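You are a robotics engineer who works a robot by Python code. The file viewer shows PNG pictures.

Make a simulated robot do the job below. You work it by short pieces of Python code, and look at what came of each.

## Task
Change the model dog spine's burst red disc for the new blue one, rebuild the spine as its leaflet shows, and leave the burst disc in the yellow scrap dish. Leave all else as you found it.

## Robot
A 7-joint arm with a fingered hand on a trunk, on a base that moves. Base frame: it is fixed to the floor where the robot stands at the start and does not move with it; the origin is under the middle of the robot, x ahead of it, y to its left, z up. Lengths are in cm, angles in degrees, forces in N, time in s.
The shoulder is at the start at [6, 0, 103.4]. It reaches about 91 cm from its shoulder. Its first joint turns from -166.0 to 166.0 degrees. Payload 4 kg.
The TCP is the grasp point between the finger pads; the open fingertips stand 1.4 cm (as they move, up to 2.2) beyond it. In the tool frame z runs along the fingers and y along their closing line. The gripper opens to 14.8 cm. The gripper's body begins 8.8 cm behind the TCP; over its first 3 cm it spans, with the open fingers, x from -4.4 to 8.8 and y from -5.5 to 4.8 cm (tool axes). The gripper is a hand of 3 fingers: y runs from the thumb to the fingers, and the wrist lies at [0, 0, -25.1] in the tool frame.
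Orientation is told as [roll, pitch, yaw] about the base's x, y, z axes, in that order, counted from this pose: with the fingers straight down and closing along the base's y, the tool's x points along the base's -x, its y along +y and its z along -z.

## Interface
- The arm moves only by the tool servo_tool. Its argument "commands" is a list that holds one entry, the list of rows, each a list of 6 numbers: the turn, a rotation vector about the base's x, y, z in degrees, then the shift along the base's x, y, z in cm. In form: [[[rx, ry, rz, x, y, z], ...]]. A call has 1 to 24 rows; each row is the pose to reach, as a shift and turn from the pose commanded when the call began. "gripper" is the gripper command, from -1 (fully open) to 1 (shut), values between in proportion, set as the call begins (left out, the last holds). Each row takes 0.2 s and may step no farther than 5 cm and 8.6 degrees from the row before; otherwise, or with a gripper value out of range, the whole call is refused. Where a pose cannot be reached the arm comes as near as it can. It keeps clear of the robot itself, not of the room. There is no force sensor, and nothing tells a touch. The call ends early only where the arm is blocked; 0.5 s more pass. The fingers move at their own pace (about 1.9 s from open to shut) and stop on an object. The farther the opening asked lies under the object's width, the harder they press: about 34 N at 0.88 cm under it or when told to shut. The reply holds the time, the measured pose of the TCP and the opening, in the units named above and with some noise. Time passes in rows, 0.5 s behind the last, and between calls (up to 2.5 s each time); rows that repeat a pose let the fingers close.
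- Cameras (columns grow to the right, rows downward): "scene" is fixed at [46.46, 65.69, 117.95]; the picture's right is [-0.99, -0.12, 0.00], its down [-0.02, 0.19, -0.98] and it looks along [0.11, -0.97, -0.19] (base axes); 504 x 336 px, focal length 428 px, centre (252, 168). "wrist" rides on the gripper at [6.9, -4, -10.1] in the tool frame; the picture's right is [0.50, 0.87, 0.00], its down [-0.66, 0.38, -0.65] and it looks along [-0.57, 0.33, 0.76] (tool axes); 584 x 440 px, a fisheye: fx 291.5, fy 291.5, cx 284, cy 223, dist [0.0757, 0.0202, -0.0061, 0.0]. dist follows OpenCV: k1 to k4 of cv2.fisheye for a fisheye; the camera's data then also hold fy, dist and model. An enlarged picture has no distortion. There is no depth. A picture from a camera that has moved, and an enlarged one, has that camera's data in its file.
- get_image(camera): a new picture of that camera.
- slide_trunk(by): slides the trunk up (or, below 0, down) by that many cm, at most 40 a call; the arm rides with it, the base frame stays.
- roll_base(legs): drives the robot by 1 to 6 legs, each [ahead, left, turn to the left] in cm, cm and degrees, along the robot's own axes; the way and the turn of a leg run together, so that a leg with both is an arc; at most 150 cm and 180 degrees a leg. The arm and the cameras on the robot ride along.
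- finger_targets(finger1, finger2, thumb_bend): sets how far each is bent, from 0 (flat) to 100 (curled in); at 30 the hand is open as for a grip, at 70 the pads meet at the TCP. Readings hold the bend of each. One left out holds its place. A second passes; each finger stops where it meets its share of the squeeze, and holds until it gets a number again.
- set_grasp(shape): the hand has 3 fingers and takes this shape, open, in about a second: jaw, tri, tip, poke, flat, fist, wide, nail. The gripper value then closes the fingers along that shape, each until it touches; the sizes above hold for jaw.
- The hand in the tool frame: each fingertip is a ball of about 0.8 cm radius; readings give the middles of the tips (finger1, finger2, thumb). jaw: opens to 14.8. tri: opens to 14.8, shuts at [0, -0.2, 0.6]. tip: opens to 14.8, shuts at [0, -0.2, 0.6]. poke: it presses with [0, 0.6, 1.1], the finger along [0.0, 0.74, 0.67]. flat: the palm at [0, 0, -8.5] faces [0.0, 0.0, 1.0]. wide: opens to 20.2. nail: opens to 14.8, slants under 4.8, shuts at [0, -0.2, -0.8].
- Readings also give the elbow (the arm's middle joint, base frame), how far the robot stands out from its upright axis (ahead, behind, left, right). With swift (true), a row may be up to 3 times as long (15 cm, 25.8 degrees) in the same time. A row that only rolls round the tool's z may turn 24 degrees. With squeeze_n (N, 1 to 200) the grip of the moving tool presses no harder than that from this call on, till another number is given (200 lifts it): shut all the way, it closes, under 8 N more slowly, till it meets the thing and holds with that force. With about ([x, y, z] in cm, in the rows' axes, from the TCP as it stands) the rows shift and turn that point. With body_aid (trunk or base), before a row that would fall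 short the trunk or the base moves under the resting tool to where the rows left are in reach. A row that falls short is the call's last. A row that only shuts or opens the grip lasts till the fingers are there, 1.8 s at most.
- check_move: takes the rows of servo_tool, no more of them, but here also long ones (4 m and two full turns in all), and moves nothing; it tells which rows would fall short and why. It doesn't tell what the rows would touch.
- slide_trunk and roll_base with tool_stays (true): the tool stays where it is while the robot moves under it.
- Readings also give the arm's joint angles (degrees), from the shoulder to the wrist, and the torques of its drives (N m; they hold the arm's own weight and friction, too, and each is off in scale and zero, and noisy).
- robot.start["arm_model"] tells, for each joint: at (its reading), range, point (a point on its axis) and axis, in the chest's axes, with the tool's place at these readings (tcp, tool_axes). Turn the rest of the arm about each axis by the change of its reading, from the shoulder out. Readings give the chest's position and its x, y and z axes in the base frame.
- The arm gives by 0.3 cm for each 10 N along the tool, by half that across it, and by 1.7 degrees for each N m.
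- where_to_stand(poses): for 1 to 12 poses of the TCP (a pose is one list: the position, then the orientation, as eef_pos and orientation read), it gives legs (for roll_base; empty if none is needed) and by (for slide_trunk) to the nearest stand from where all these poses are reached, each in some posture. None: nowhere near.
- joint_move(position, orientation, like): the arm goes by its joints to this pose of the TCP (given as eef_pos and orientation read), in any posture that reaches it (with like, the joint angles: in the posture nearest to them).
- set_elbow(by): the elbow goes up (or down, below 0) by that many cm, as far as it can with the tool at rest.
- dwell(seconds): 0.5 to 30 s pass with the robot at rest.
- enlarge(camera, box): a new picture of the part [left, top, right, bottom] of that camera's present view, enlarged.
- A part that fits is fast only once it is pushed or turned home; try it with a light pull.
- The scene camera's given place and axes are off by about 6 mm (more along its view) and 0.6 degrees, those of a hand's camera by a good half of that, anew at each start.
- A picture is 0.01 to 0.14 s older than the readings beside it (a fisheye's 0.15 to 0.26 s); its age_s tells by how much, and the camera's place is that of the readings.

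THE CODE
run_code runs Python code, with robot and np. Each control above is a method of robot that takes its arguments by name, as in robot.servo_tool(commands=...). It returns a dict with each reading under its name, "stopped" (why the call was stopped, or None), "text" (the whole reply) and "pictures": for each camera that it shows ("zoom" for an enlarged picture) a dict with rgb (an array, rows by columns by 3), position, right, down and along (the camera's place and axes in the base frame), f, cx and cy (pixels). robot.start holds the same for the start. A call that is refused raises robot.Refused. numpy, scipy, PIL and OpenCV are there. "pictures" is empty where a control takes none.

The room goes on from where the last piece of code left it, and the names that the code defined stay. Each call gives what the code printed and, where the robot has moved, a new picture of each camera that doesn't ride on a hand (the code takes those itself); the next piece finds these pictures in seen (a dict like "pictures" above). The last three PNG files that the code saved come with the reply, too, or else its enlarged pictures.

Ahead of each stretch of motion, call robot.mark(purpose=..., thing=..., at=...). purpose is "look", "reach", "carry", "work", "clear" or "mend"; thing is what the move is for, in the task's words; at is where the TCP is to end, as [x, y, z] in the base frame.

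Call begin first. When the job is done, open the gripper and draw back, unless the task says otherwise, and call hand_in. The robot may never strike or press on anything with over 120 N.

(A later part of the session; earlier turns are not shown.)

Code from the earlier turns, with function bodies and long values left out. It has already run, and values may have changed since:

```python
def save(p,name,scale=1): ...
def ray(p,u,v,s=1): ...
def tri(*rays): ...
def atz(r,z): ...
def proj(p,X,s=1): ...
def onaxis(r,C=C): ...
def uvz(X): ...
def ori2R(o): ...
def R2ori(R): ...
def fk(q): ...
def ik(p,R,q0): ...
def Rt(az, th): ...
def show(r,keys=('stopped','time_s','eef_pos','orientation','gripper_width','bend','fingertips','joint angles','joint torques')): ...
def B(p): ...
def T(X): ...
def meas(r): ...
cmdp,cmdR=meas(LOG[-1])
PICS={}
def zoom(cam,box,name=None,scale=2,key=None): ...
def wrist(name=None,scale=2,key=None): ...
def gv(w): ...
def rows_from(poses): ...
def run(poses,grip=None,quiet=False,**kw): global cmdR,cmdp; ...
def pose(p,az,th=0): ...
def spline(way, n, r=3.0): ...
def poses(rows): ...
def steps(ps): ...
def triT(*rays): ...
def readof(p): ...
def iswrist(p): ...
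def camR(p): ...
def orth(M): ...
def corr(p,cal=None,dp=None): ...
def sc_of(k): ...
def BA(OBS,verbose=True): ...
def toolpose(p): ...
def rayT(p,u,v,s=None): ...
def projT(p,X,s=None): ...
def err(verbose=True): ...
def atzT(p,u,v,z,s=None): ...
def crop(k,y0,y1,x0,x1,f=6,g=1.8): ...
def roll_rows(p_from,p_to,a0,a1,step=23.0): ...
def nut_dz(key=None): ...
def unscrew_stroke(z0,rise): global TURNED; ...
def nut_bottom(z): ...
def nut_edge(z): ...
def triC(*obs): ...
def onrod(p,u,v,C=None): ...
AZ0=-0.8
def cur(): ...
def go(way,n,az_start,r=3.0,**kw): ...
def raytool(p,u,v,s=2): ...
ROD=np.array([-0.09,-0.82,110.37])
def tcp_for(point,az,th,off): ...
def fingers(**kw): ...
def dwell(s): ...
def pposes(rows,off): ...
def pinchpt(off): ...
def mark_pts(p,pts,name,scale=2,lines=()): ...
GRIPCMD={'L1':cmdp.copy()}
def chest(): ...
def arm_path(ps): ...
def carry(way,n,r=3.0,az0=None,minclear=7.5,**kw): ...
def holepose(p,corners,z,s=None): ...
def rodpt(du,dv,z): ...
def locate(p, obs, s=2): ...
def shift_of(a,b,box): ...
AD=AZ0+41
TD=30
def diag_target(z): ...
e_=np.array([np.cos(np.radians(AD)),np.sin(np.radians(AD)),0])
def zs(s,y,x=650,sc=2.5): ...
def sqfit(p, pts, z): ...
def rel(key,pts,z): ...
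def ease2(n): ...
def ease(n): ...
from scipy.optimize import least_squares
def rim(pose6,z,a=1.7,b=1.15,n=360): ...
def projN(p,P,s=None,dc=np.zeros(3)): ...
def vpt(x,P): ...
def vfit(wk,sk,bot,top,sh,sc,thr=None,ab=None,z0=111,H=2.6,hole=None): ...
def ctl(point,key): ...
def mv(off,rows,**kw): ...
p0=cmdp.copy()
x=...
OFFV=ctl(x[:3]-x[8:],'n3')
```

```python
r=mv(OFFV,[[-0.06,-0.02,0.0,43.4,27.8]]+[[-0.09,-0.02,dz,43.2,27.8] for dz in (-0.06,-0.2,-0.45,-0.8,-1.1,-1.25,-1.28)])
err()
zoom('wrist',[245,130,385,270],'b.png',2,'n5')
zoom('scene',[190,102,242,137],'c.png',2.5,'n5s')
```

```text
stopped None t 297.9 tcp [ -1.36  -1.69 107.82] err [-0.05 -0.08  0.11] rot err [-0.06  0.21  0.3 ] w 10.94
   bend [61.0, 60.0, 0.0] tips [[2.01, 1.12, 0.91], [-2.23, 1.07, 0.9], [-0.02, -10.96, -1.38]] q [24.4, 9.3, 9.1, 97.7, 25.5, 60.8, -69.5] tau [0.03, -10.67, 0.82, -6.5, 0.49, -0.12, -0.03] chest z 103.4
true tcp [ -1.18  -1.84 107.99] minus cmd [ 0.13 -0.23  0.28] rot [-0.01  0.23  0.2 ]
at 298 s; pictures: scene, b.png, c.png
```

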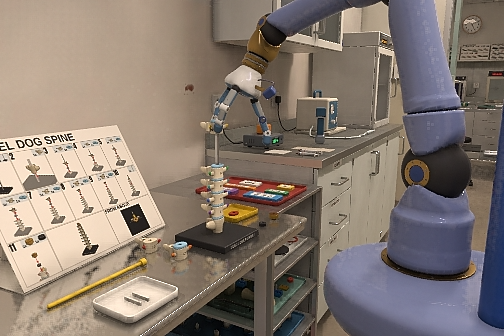

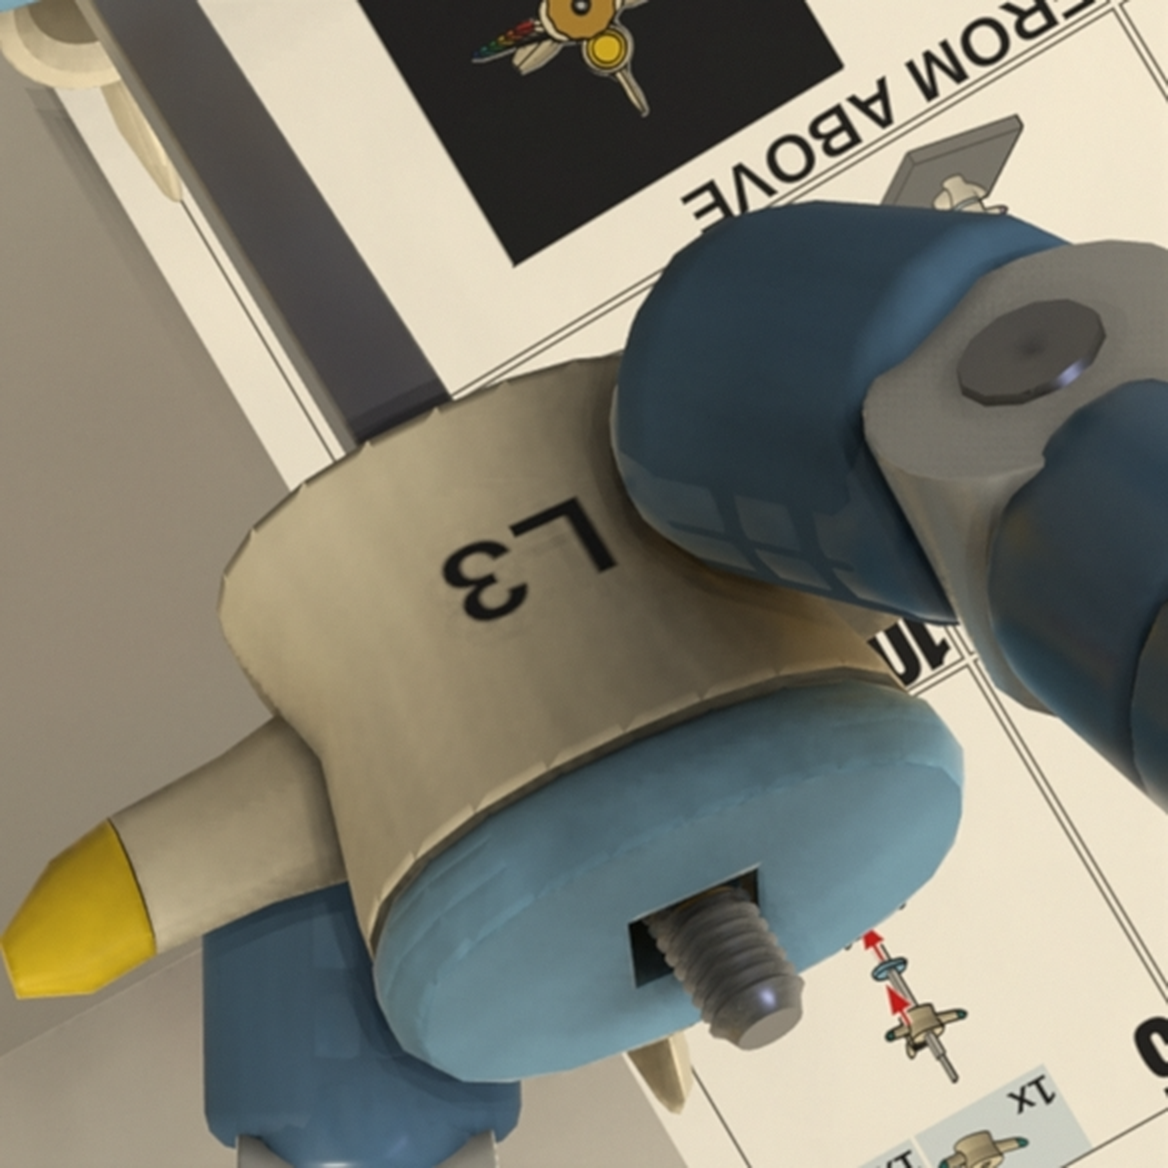

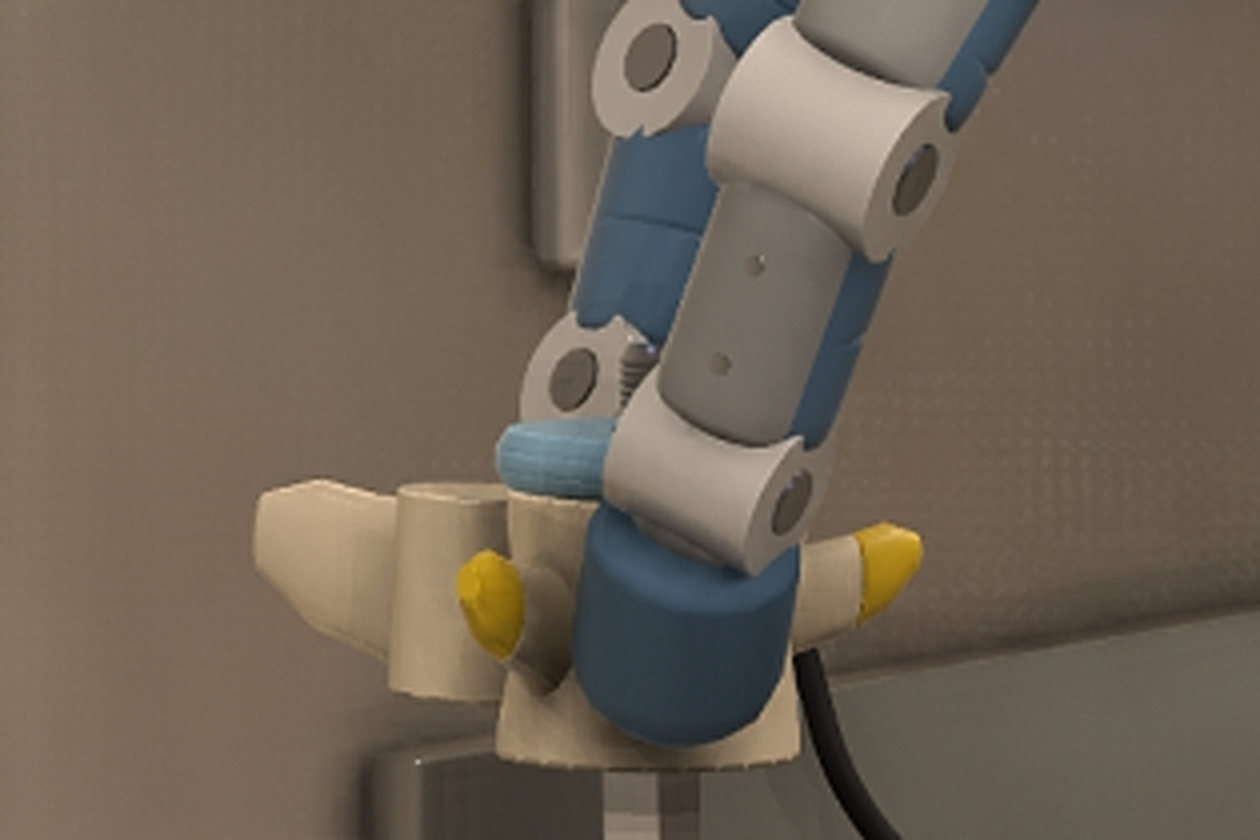

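```python
r=mv(OFFV,[[0.04*min(1,4*s),0.06*min(1,4*s),-7.35*s,43.2-1.7*min(1,4*s),27.8+0.7*min(1,4*s)] for s in ease(15)])
err()
zoom('wrist',[190,90,390,290],'b.png',2,'n6')
zoom('scene',[182,128,252,175],'c.png',2,'n6s')
```

```text
stopped None t 301.2 tcp [ -1.32  -1.63 100.4 ] err [-0.01 -0.09  0.06] rot err [-0.07  0.07  0.2 ] w 10.84
   bend [62.0, 60.0, 0.0] tips [[1.79, 1.02, 0.88], [-2.36, 1.04, 0.93], [-0.02, -10.96, -1.38]] q [24.7, 12.2, 9.6, 107.8, 29.5, 48.2, -75.2] tau [-0.13, -10.61, 1.15, -6.07, 0.52, 0.05, -0.04] chest z 103.4
true tcp [ -1.27  -1.76 100.58] minus cmd [ 0.03 -0.23  0.24] rot [-0.14  0.15  0.25]
at 301 s; pictures: scene, b.png, c.png
```

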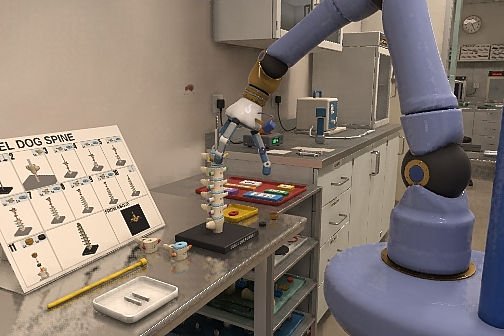

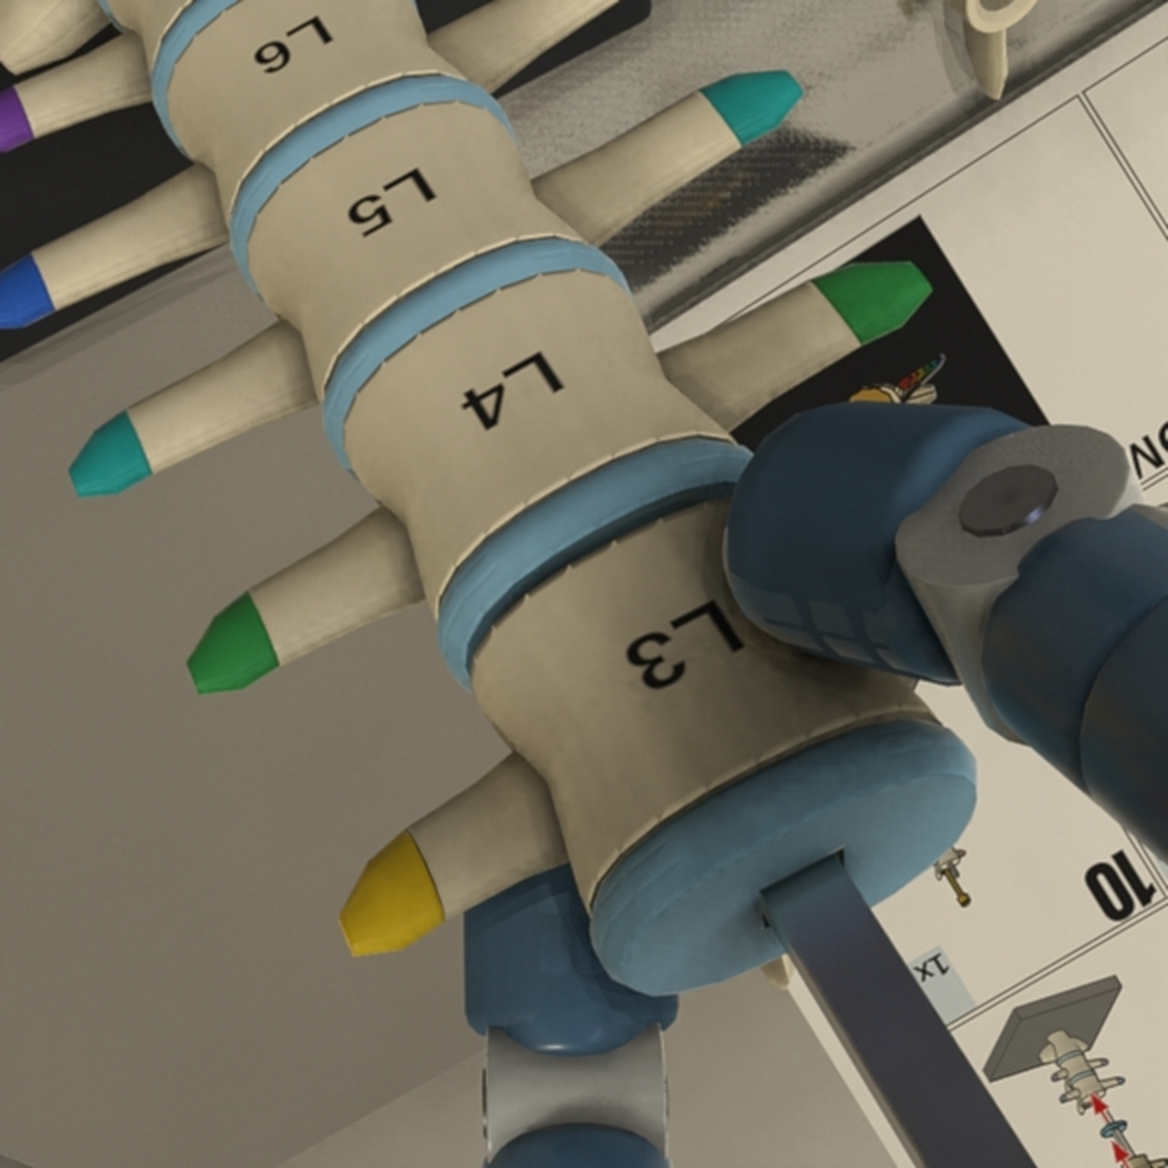

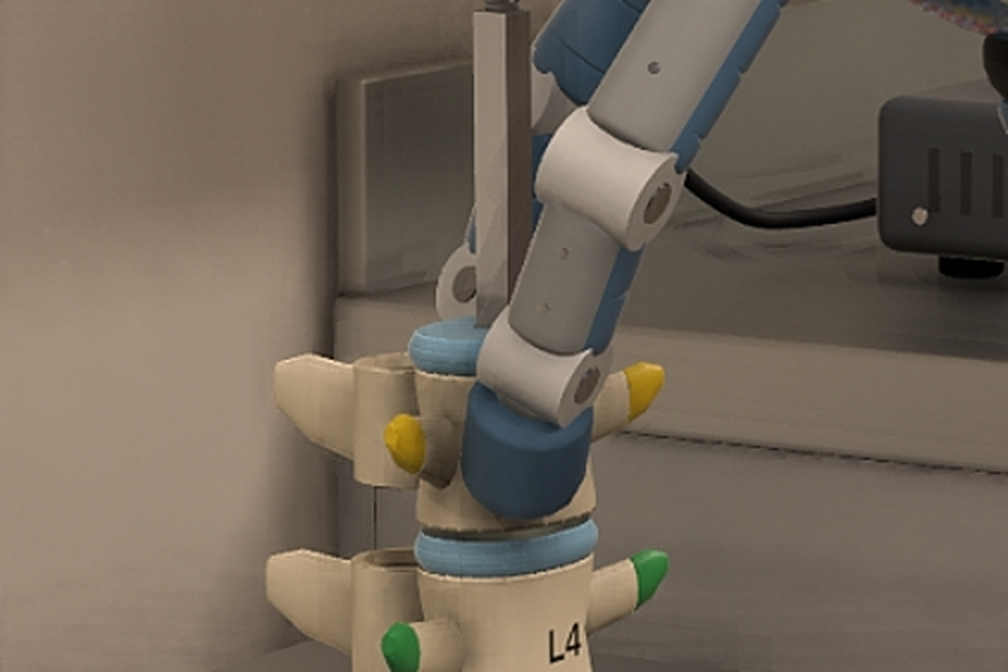

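```python
robot.mark(purpose='clear',thing='vertebra L3',at=B(cmdp+[-4,-3,4]).tolist())
fingers(finger1=57,finger2=57)
p0=cmdp.copy(); a=p0-4.5*e_
r=carry([[p0[0],p0[1],104.6,41,29],[a[0],a[1],104.8,38,29]],8,r=[1.0],minclear=3,quiet=True)
g=np.array([-0.01,13.33,81.6])
robot.mark(purpose='reach',thing='vertebra L2 with its disc',at=B(g).tolist())
r=carry([[-8.5,2,104,22,20],[-5.5,11.5,99,5,8],[g[0],g[1],93,AZ0,0],[g[0],g[1],85.6,AZ0,0]],18,r=[3,4,3],minclear=5,grip=gv(4.6),squeeze_n=8)
err()
zoom('wrist',[190,90,390,290],'b.png',2,'o0')
zoom('scene',[182,128,252,175],'c.png',2,'n7s')
```

```text
t 302.5 bend [56.0, 56.0, 0.0] tips [[2.92, 1.74, 0.6], [-2.96, 1.76, 0.63], [-0.02, -10.96, -1.38]] stopped None
steps (np.float64(1.55), np.float64(1.01)) clear 5.6 q end [ 28.   5.   7. 110.  30.  54. -75.] every row is in reach
steps (np.float64(2.62), np.float64(5.06)) clear 10.1 q end [ -1.  37.  17.  93. -13.  52.  23.] every row is in reach
stopped None t 307.9 tcp [-0.07 13.26 85.68] err [-0.06 -0.07  0.08] rot err [-0.1  0.2 -0.1] w 6.25
   bend [53.0, 53.0, 53.0] tips [[3.35, 2.02, 0.59], [-3.42, 1.98, 0.52], [-0.02, -3.86, 0.58]] q [1.4, 37.8, 20.5, 92.8, -15.9, 52.3, 25.5] tau [0.16, -16.0, 1.97, -5.47, 0.03, -0.06, 0.02] chest z 103.36
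true tcp [ 0.02 12.92 85.72] minus cmd [ 0.03 -0.41  0.12] rot [-0.1   0.04  0.01]
at 308 s; pictures: scene, b.png, c.png
```

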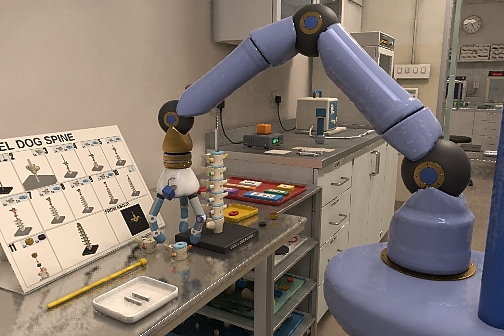

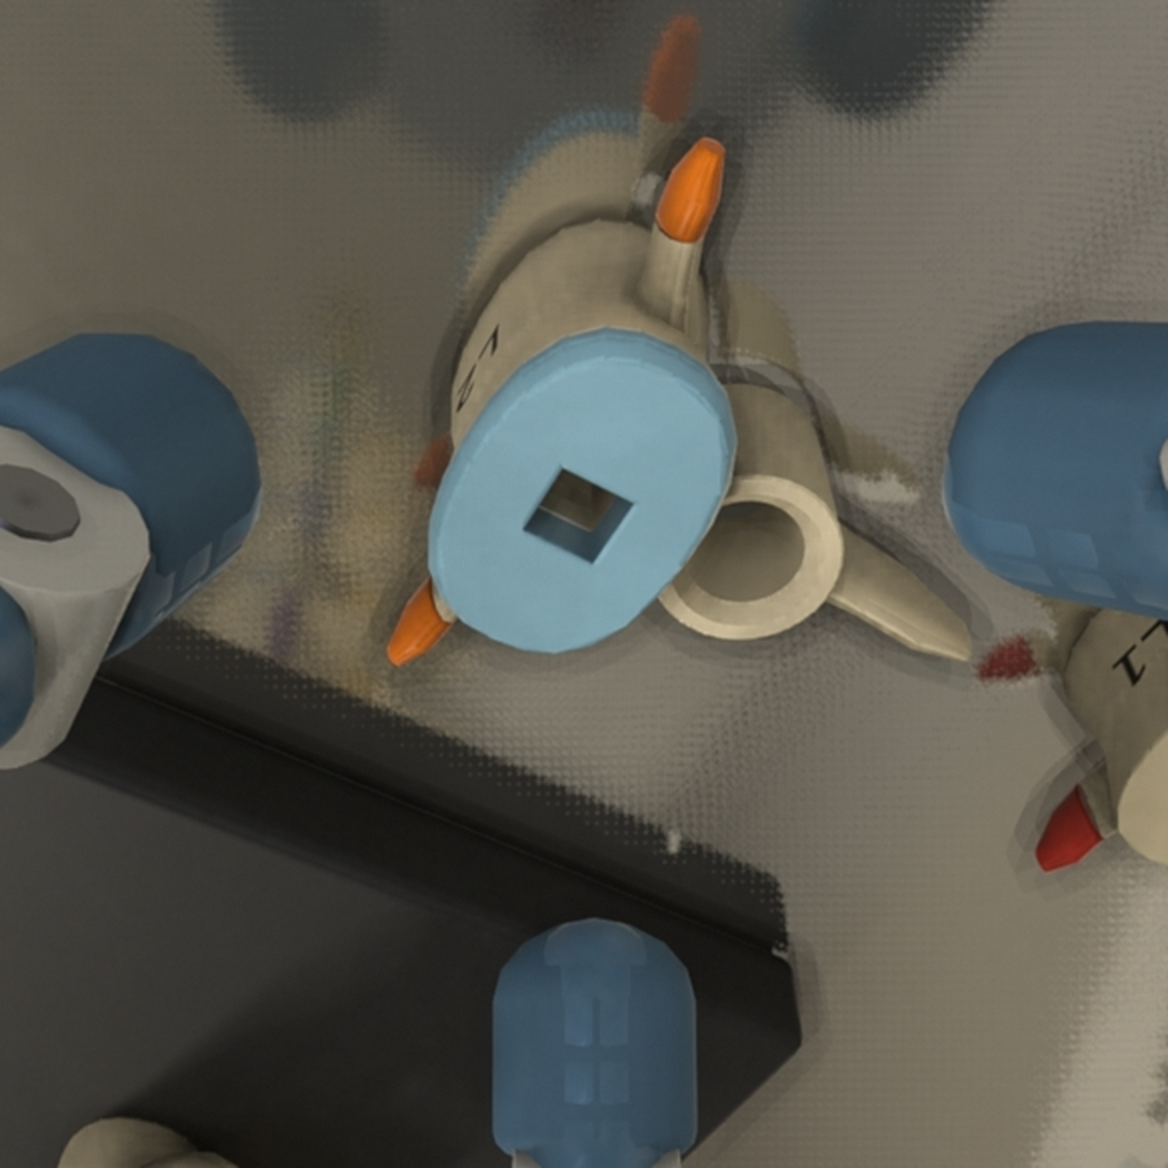

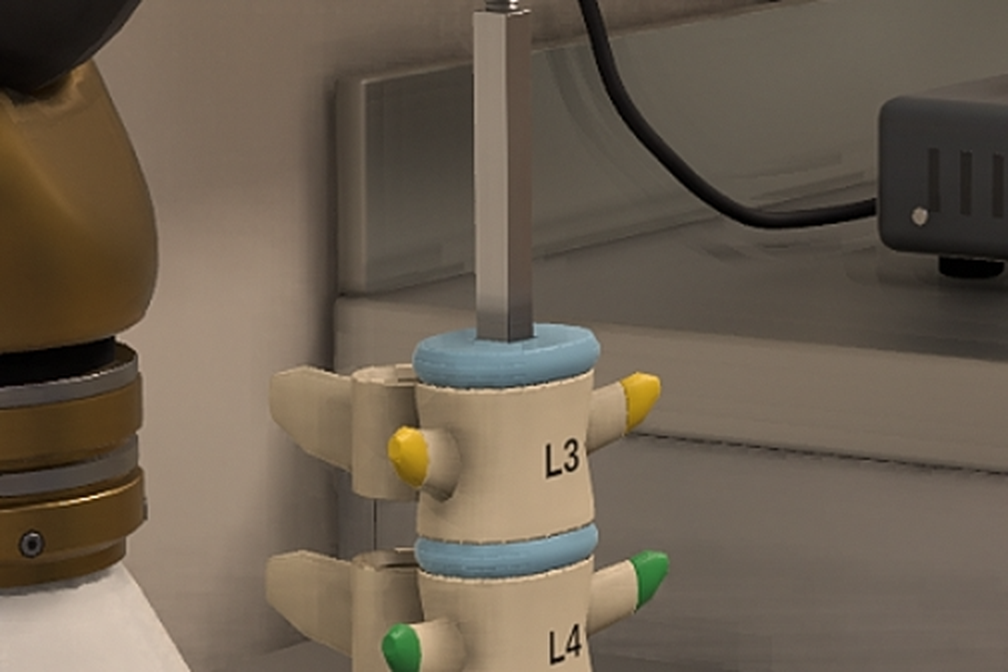

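```python
print(sorted(PICS.keys()))
h=sqfit(PICS['o0'],{(-1,1):(562,467),(1,1):(634,503),(1,-1):(594,564),(-1,-1):(523,528)},83.27); print(h, toolpose(PICS['o0'])[0])
print(rel('o0',[(712,143),(396,660)],81.83))
```

```text
['b0', 'b0s', 'b1', 'b1s', 'b2', 'b3', 'b3s', 'b4', 'b4s', 'b5', 'b5s', 'b6', 'b6s', 'b7', 'b7s', 'b8', 'b8s', 'b9s', 'c0', 'c1', 'l3a', 'l3b', 'l3c', 'l4a', 'l4b', 'l4c', 'l4d', 'l4e', 'l4f', 'l4g', 'l4h', 'l4s', 'l4s2', 'm0', 'm1', 'm10', 'm10s', 'm11s', 'm2', 'm3', 'm4', 'm4s', 'm5', 'm6', 'm6s', 'm7', 'm7s', 'm8', 'm8s', 'm9', 'm9s', 'n0', 'n1', 'n2', 'n3', 'n3s', 'n4', 'n4s', 'n5', 'n5s', 'n6', 'n6s', 'n7s', 'o0', 'park', 'r0', 'r0s', 'r1', 'r1s', 'r2', 'r3', 'r3s', 'r4', 'r4s', 'r5', 'r5s', 'r6', 'r6s', 's10a', 's11a', 's12a', 's13a', 's14a', 's15a', 's16a', 's18a', 's19a', 's20a', 's21a', 's22a', 's23a', 's24a', 's25a', 's26a', 's28a', 's29a', 's2a', 's30a', 's31a', 's32a', 's32b', 's33a', 's33b', 's34a', 's35a', 's35b', 's36a', 's38a', 's39a', 's3a', 's40a', 's41a', 's42a', 's44a', 's45a', 's46a', 's47a', 's49a', 's4a', 's50a', 's51a', 's52a', 's52stand', 's53a', 's55a', 's56a', 's57a', 's5stand', 's6a', 's6stand', 's7a', 's7stand', 's8a', 's9a', 'w10a', 'w11a', 'w13a', 'w14a', 'w15a', 'w16a', 'w17a', 'w18a', 'w1a', 'w1b', 'w1c', 'w1d', 'w2', 'w20a', 'w21a', 'w22a', 'w23a', 'w24a', 'w25a', 'w27a', 'w28a', 'w29a', 'w2a', 'w2b', 'w3', 'w30a', 'w31a', 'w32a', 'w33', 'w34', 'w34a', 'w34b', 'w34d', 'w35', 'w35a', 'w36a', 'w37a', 'w38a', 'w39a', 'w3a', 'w3b', 'w3c', 'w3d', 'w40a', 'w42a', 'w43a', 'w44a', 'w45a', 'w46a', 'w48a', 'w49a', 'w4a', 'w50a', 'w51a', 'w53a', 'w54a', 'w55a', 'w56a', 'w57a', 'w5a', 'w6a', 'w7a', 'w8a', 'w9a', 'wa', 'wb', 'za', 'zb', 'zc', 'zd', 'ze', 'zf', 'zg', 'zj']
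(array([-0.39, 13.36]), -0.5, 0.754) [ 0.02 12.92 85.72]
(array([[-0.77, 16.42, 81.83],
       [-0.81, 10.02, 81.83]]), array([-0.81,  0.3 , -3.89]))
at 308 s; pictures: none, as the robot has not moved
```

```python
p0=cmdp.copy(); g=np.array([-0.1,13.52,81.62])
r=run([pose(np.r_[p0[:2]+(g-p0)[:2]*min(1,2*s),p0[2]+(g-p0)[2]*s],AZ0,0) for s in list(ease(7))])
err()
zoom('wrist',[190,110,390,310],'a.png',2,'o1')
```

```text
stopped None t 309.5 tcp [-0.11 13.47 81.66] err [-0.01 -0.05  0.04] rot err [-0.1  0.1 -0.2] w 6.25
   bend [53.0, 53.0, 53.0] tips [[3.35, 2.02, 0.59], [-3.42, 1.98, 0.52], [-0.02, -3.86, 0.58]] q [0.0, 41.6, 19.0, 94.1, -17.2, 47.2, 26.9] tau [0.37, -16.3, 1.83, -5.26, 0.02, -0.09, -0.01] chest z 103.36
true tcp [-0.01 13.29 81.7 ] minus cmd [ 0.09 -0.23  0.08] rot [-0.08  0.09 -0.01]
at 310 s; pictures: scene, a.png
```

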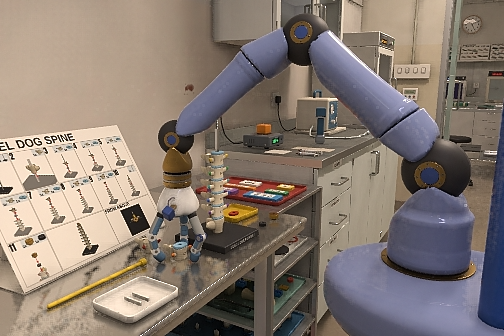

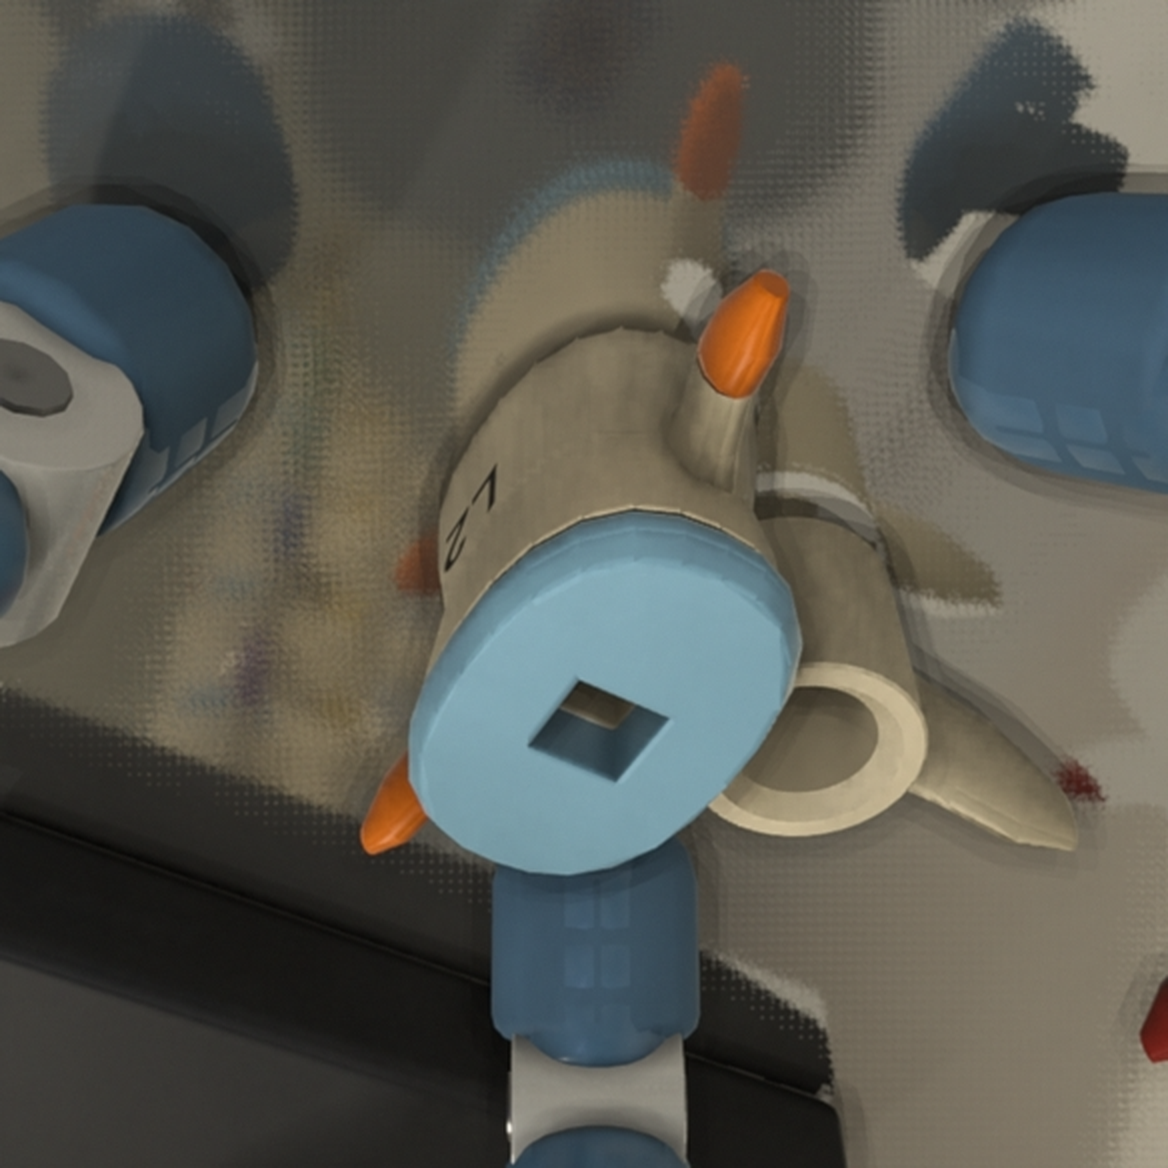

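```python
h=sqfit(PICS['o1'],{(-1,1):(579,679),(1,1):(671,718),(1,-1):(618,783),(-1,-1):(527,743)},83.27); print(h, toolpose(PICS['o1'])[0])
for k in ['w42a','w43a','w44a','w45a','w46a']:
    print(k,PICS[k]['pose'][0],PICS[k]['rgb'].shape)
```

```text
(array([-0.11, 13.4 ]), -1.2, 0.772) [-0.01 13.29 81.7 ]
w42a [ 8.5  14.   86.82] (584, 584, 3)
w43a [  0.08  -0.62 107.5 ] (584, 584, 3)
w44a [  0.08  -0.62 103.66] (584, 584, 3)
w45a [  0.08  -0.62 113.06] (584, 584, 3)
w46a [ 0.  13.5 82.3] (584, 584, 3)
at 310 s; pictures: none, as the robot has not moved
```

```python
r=run([pose(cmdp,AZ0,0)],grip=1,squeeze_n=7.5)
zoom('wrist',[190,110,390,310],'a.png',2,'o2')
```

```text
stopped None t 311.4 tcp [-0.11 13.47 81.68] err [-0.01 -0.05  0.06] rot err [-0.1  0.1 -0.1] w 2.34
   bend [63.0, 62.0, 65.0] tips [[1.78, 1.05, 0.63], [-2.05, 1.25, 0.58], [0.01, -1.67, 0.53]] q [0.0, 41.6, 19.0, 94.1, -17.2, 47.2, 26.9] tau [0.4, -15.79, 1.82, -5.24, 0.03, -0.09, -0.02] chest z 103.36
at 311 s; pictures: scene, a.png
```

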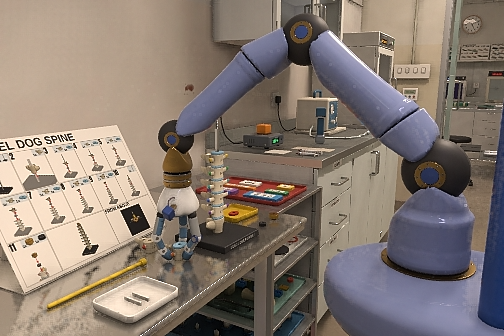

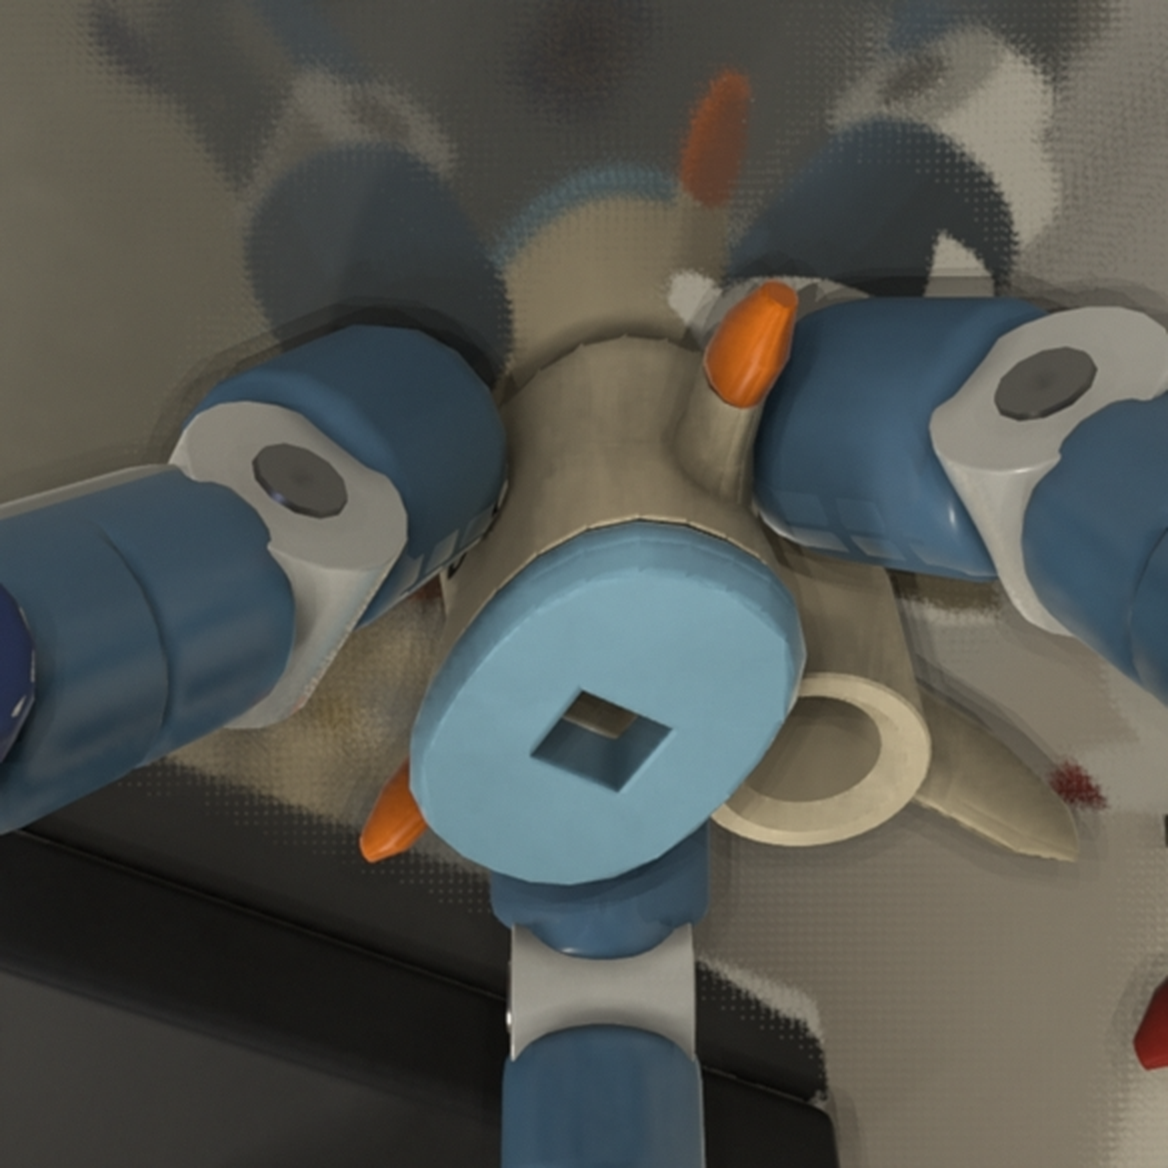

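```python
robot.mark(purpose='carry',thing='vertebra L2 with its disc',at=B([-0.04,-0.62,103.5]).tolist())
p0=cmdp.copy()
r=carry([[p0[0],p0[1],115.3,AZ0,0],[-0.04,-0.62,115.0,AZ0,0],[-0.04,-0.62,112.4,AZ0,0]],24,r=[7,2],minclear=3)
err()
zoom('wrist',[215,110,375,270],'b.png',2,'o3')
zoom('scene',[190,88,242,123],'c.png',2.5,'o3s')
```

```text
steps (np.float64(2.49), np.float64(0.0)) clear 11.0 q end [16. 25. 21. 65. -9. 92.  3.] every row is in reach
stopped None t 316.3 tcp [  0.01  -0.66 112.59] err [ 0.05 -0.04  0.19] rot err [-0.1  0.2 -0.1] w 2.34
   bend [63.0, 63.0, 65.0] tips [[1.79, 1.07, 0.44], [-1.89, 1.1, 0.6], [0.01, -1.67, 0.53]] q [15.7, 24.6, 20.5, 64.2, -8.4, 92.6, 3.2] tau [0.73, -14.27, 1.21, -6.39, 0.1, -0.05, 0.0] chest z 103.4
true tcp [ -0.07  -0.82 112.62] minus cmd [-0.03 -0.2   0.22] rot [-0.02  0.13 -0.01]
at 316 s; pictures: scene, b.png, c.png
```

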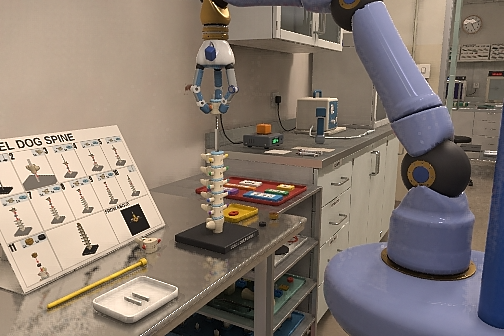

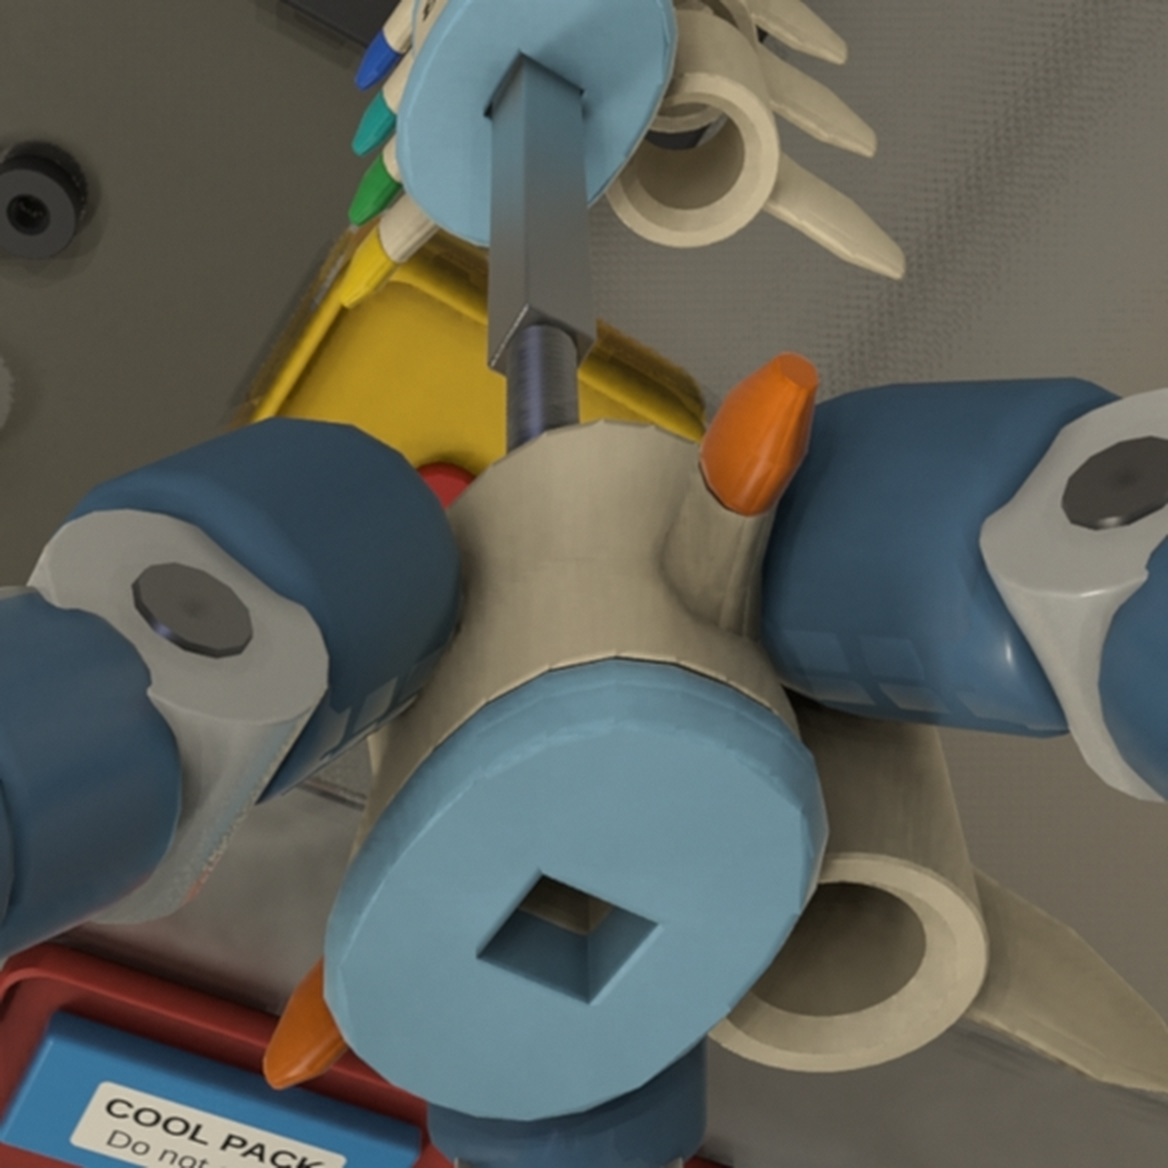

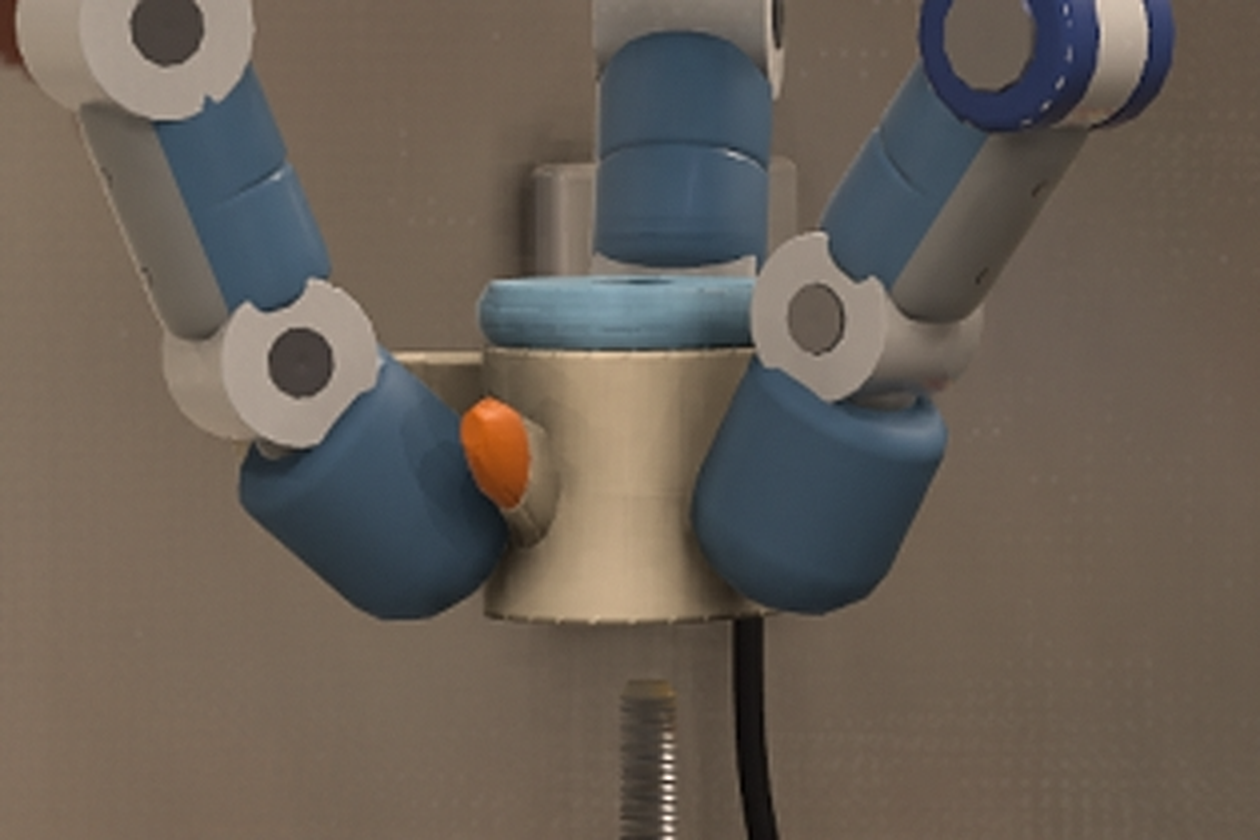

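```python
def topfit(wk,sk,sh,hole,dz_top,scene_dx,extra=None):
    # camera height from the rod's known corners; hole plane dz_top above the rod tip
    p=PICS[wk]
    def res(x):
        R=[]
        for (su,sv),uv in sh.items(): R+=list((projN(p,rodpt(su*0.328,sv*0.328,107.44),dc=x[:3])[0]-uv)/2)
        if extra:
            for (su,sv),uv in extra[1].items(): R+=list((projN(p,rodpt(su*0.385,sv*0.385,extra[0]),dc=x[:3])[0]-uv)/5)
        c,s_=np.cos(np.radians(x[5])),np.sin(np.radians(x[5]))
        for (su,sv),uv in hole.items(): R+=list((projN(p,[ROD[0]+x[3]+0.388*(c*su-s_*sv),ROD[1]+x[4]+0.388*(s_*su+c*sv),110.37+dz_top],dc=x[:3])[0]-uv)/2)
        R+=list(x[:3]/0.12); R.append((x[3]*-0.81+x[4]*-0.59-scene_dx)/0.03)
        return np.array(R)
    f=least_squares(res,np.zeros(6)); sd=np.sqrt(np.diag(np.linalg.inv(f.jac.T@f.jac)))
    print('hole - rod',f.x[3:5],'yaw',round(f.x[5],1),'dc',f.x[:3],'rms',np.sqrt(np.mean(f.fun**2)).round(2),'scene res',round(f.fun[-1]*0.03,3),'sd',sd[3:]); return f.x
y=topfit('o3','o3s',{(-1,1):(529,305),(1,1):(597,340),(-1,-1):(488,366)},{(-1,1):(541,871),(1,1):(659,923),(1,-1):(591,1004),(-1,-1):(476,956)},(680-281)/104,(633-648)/104,extra=(102.0,{(-1,1):(522,53),(1,1):(583,91),(-1,-1):(486,112)}))
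```

```text
hole - rod [ 0.17 -0.13] yaw -0.5 dc [ 0.12 -0.14 -0.05] rms 0.84 scene res 0.08 sd [0.02 0.03 0.7 ]
at 316 s; pictures: none, as the robot has not moved
```

```python
save(PICS['w45a'],'a.png',2); save(PICS['w44a'],'b.png',2); save(PICS['s45a'],'c.png',2.5)
print(toolpose(PICS['w45a'])[0],toolpose(PICS['w44a'])[0])
```

```text
[  0.04  -0.72 113.24] [  0.14  -0.83 103.78]
at 316 s; pictures: a.png, b.png, c.png
```

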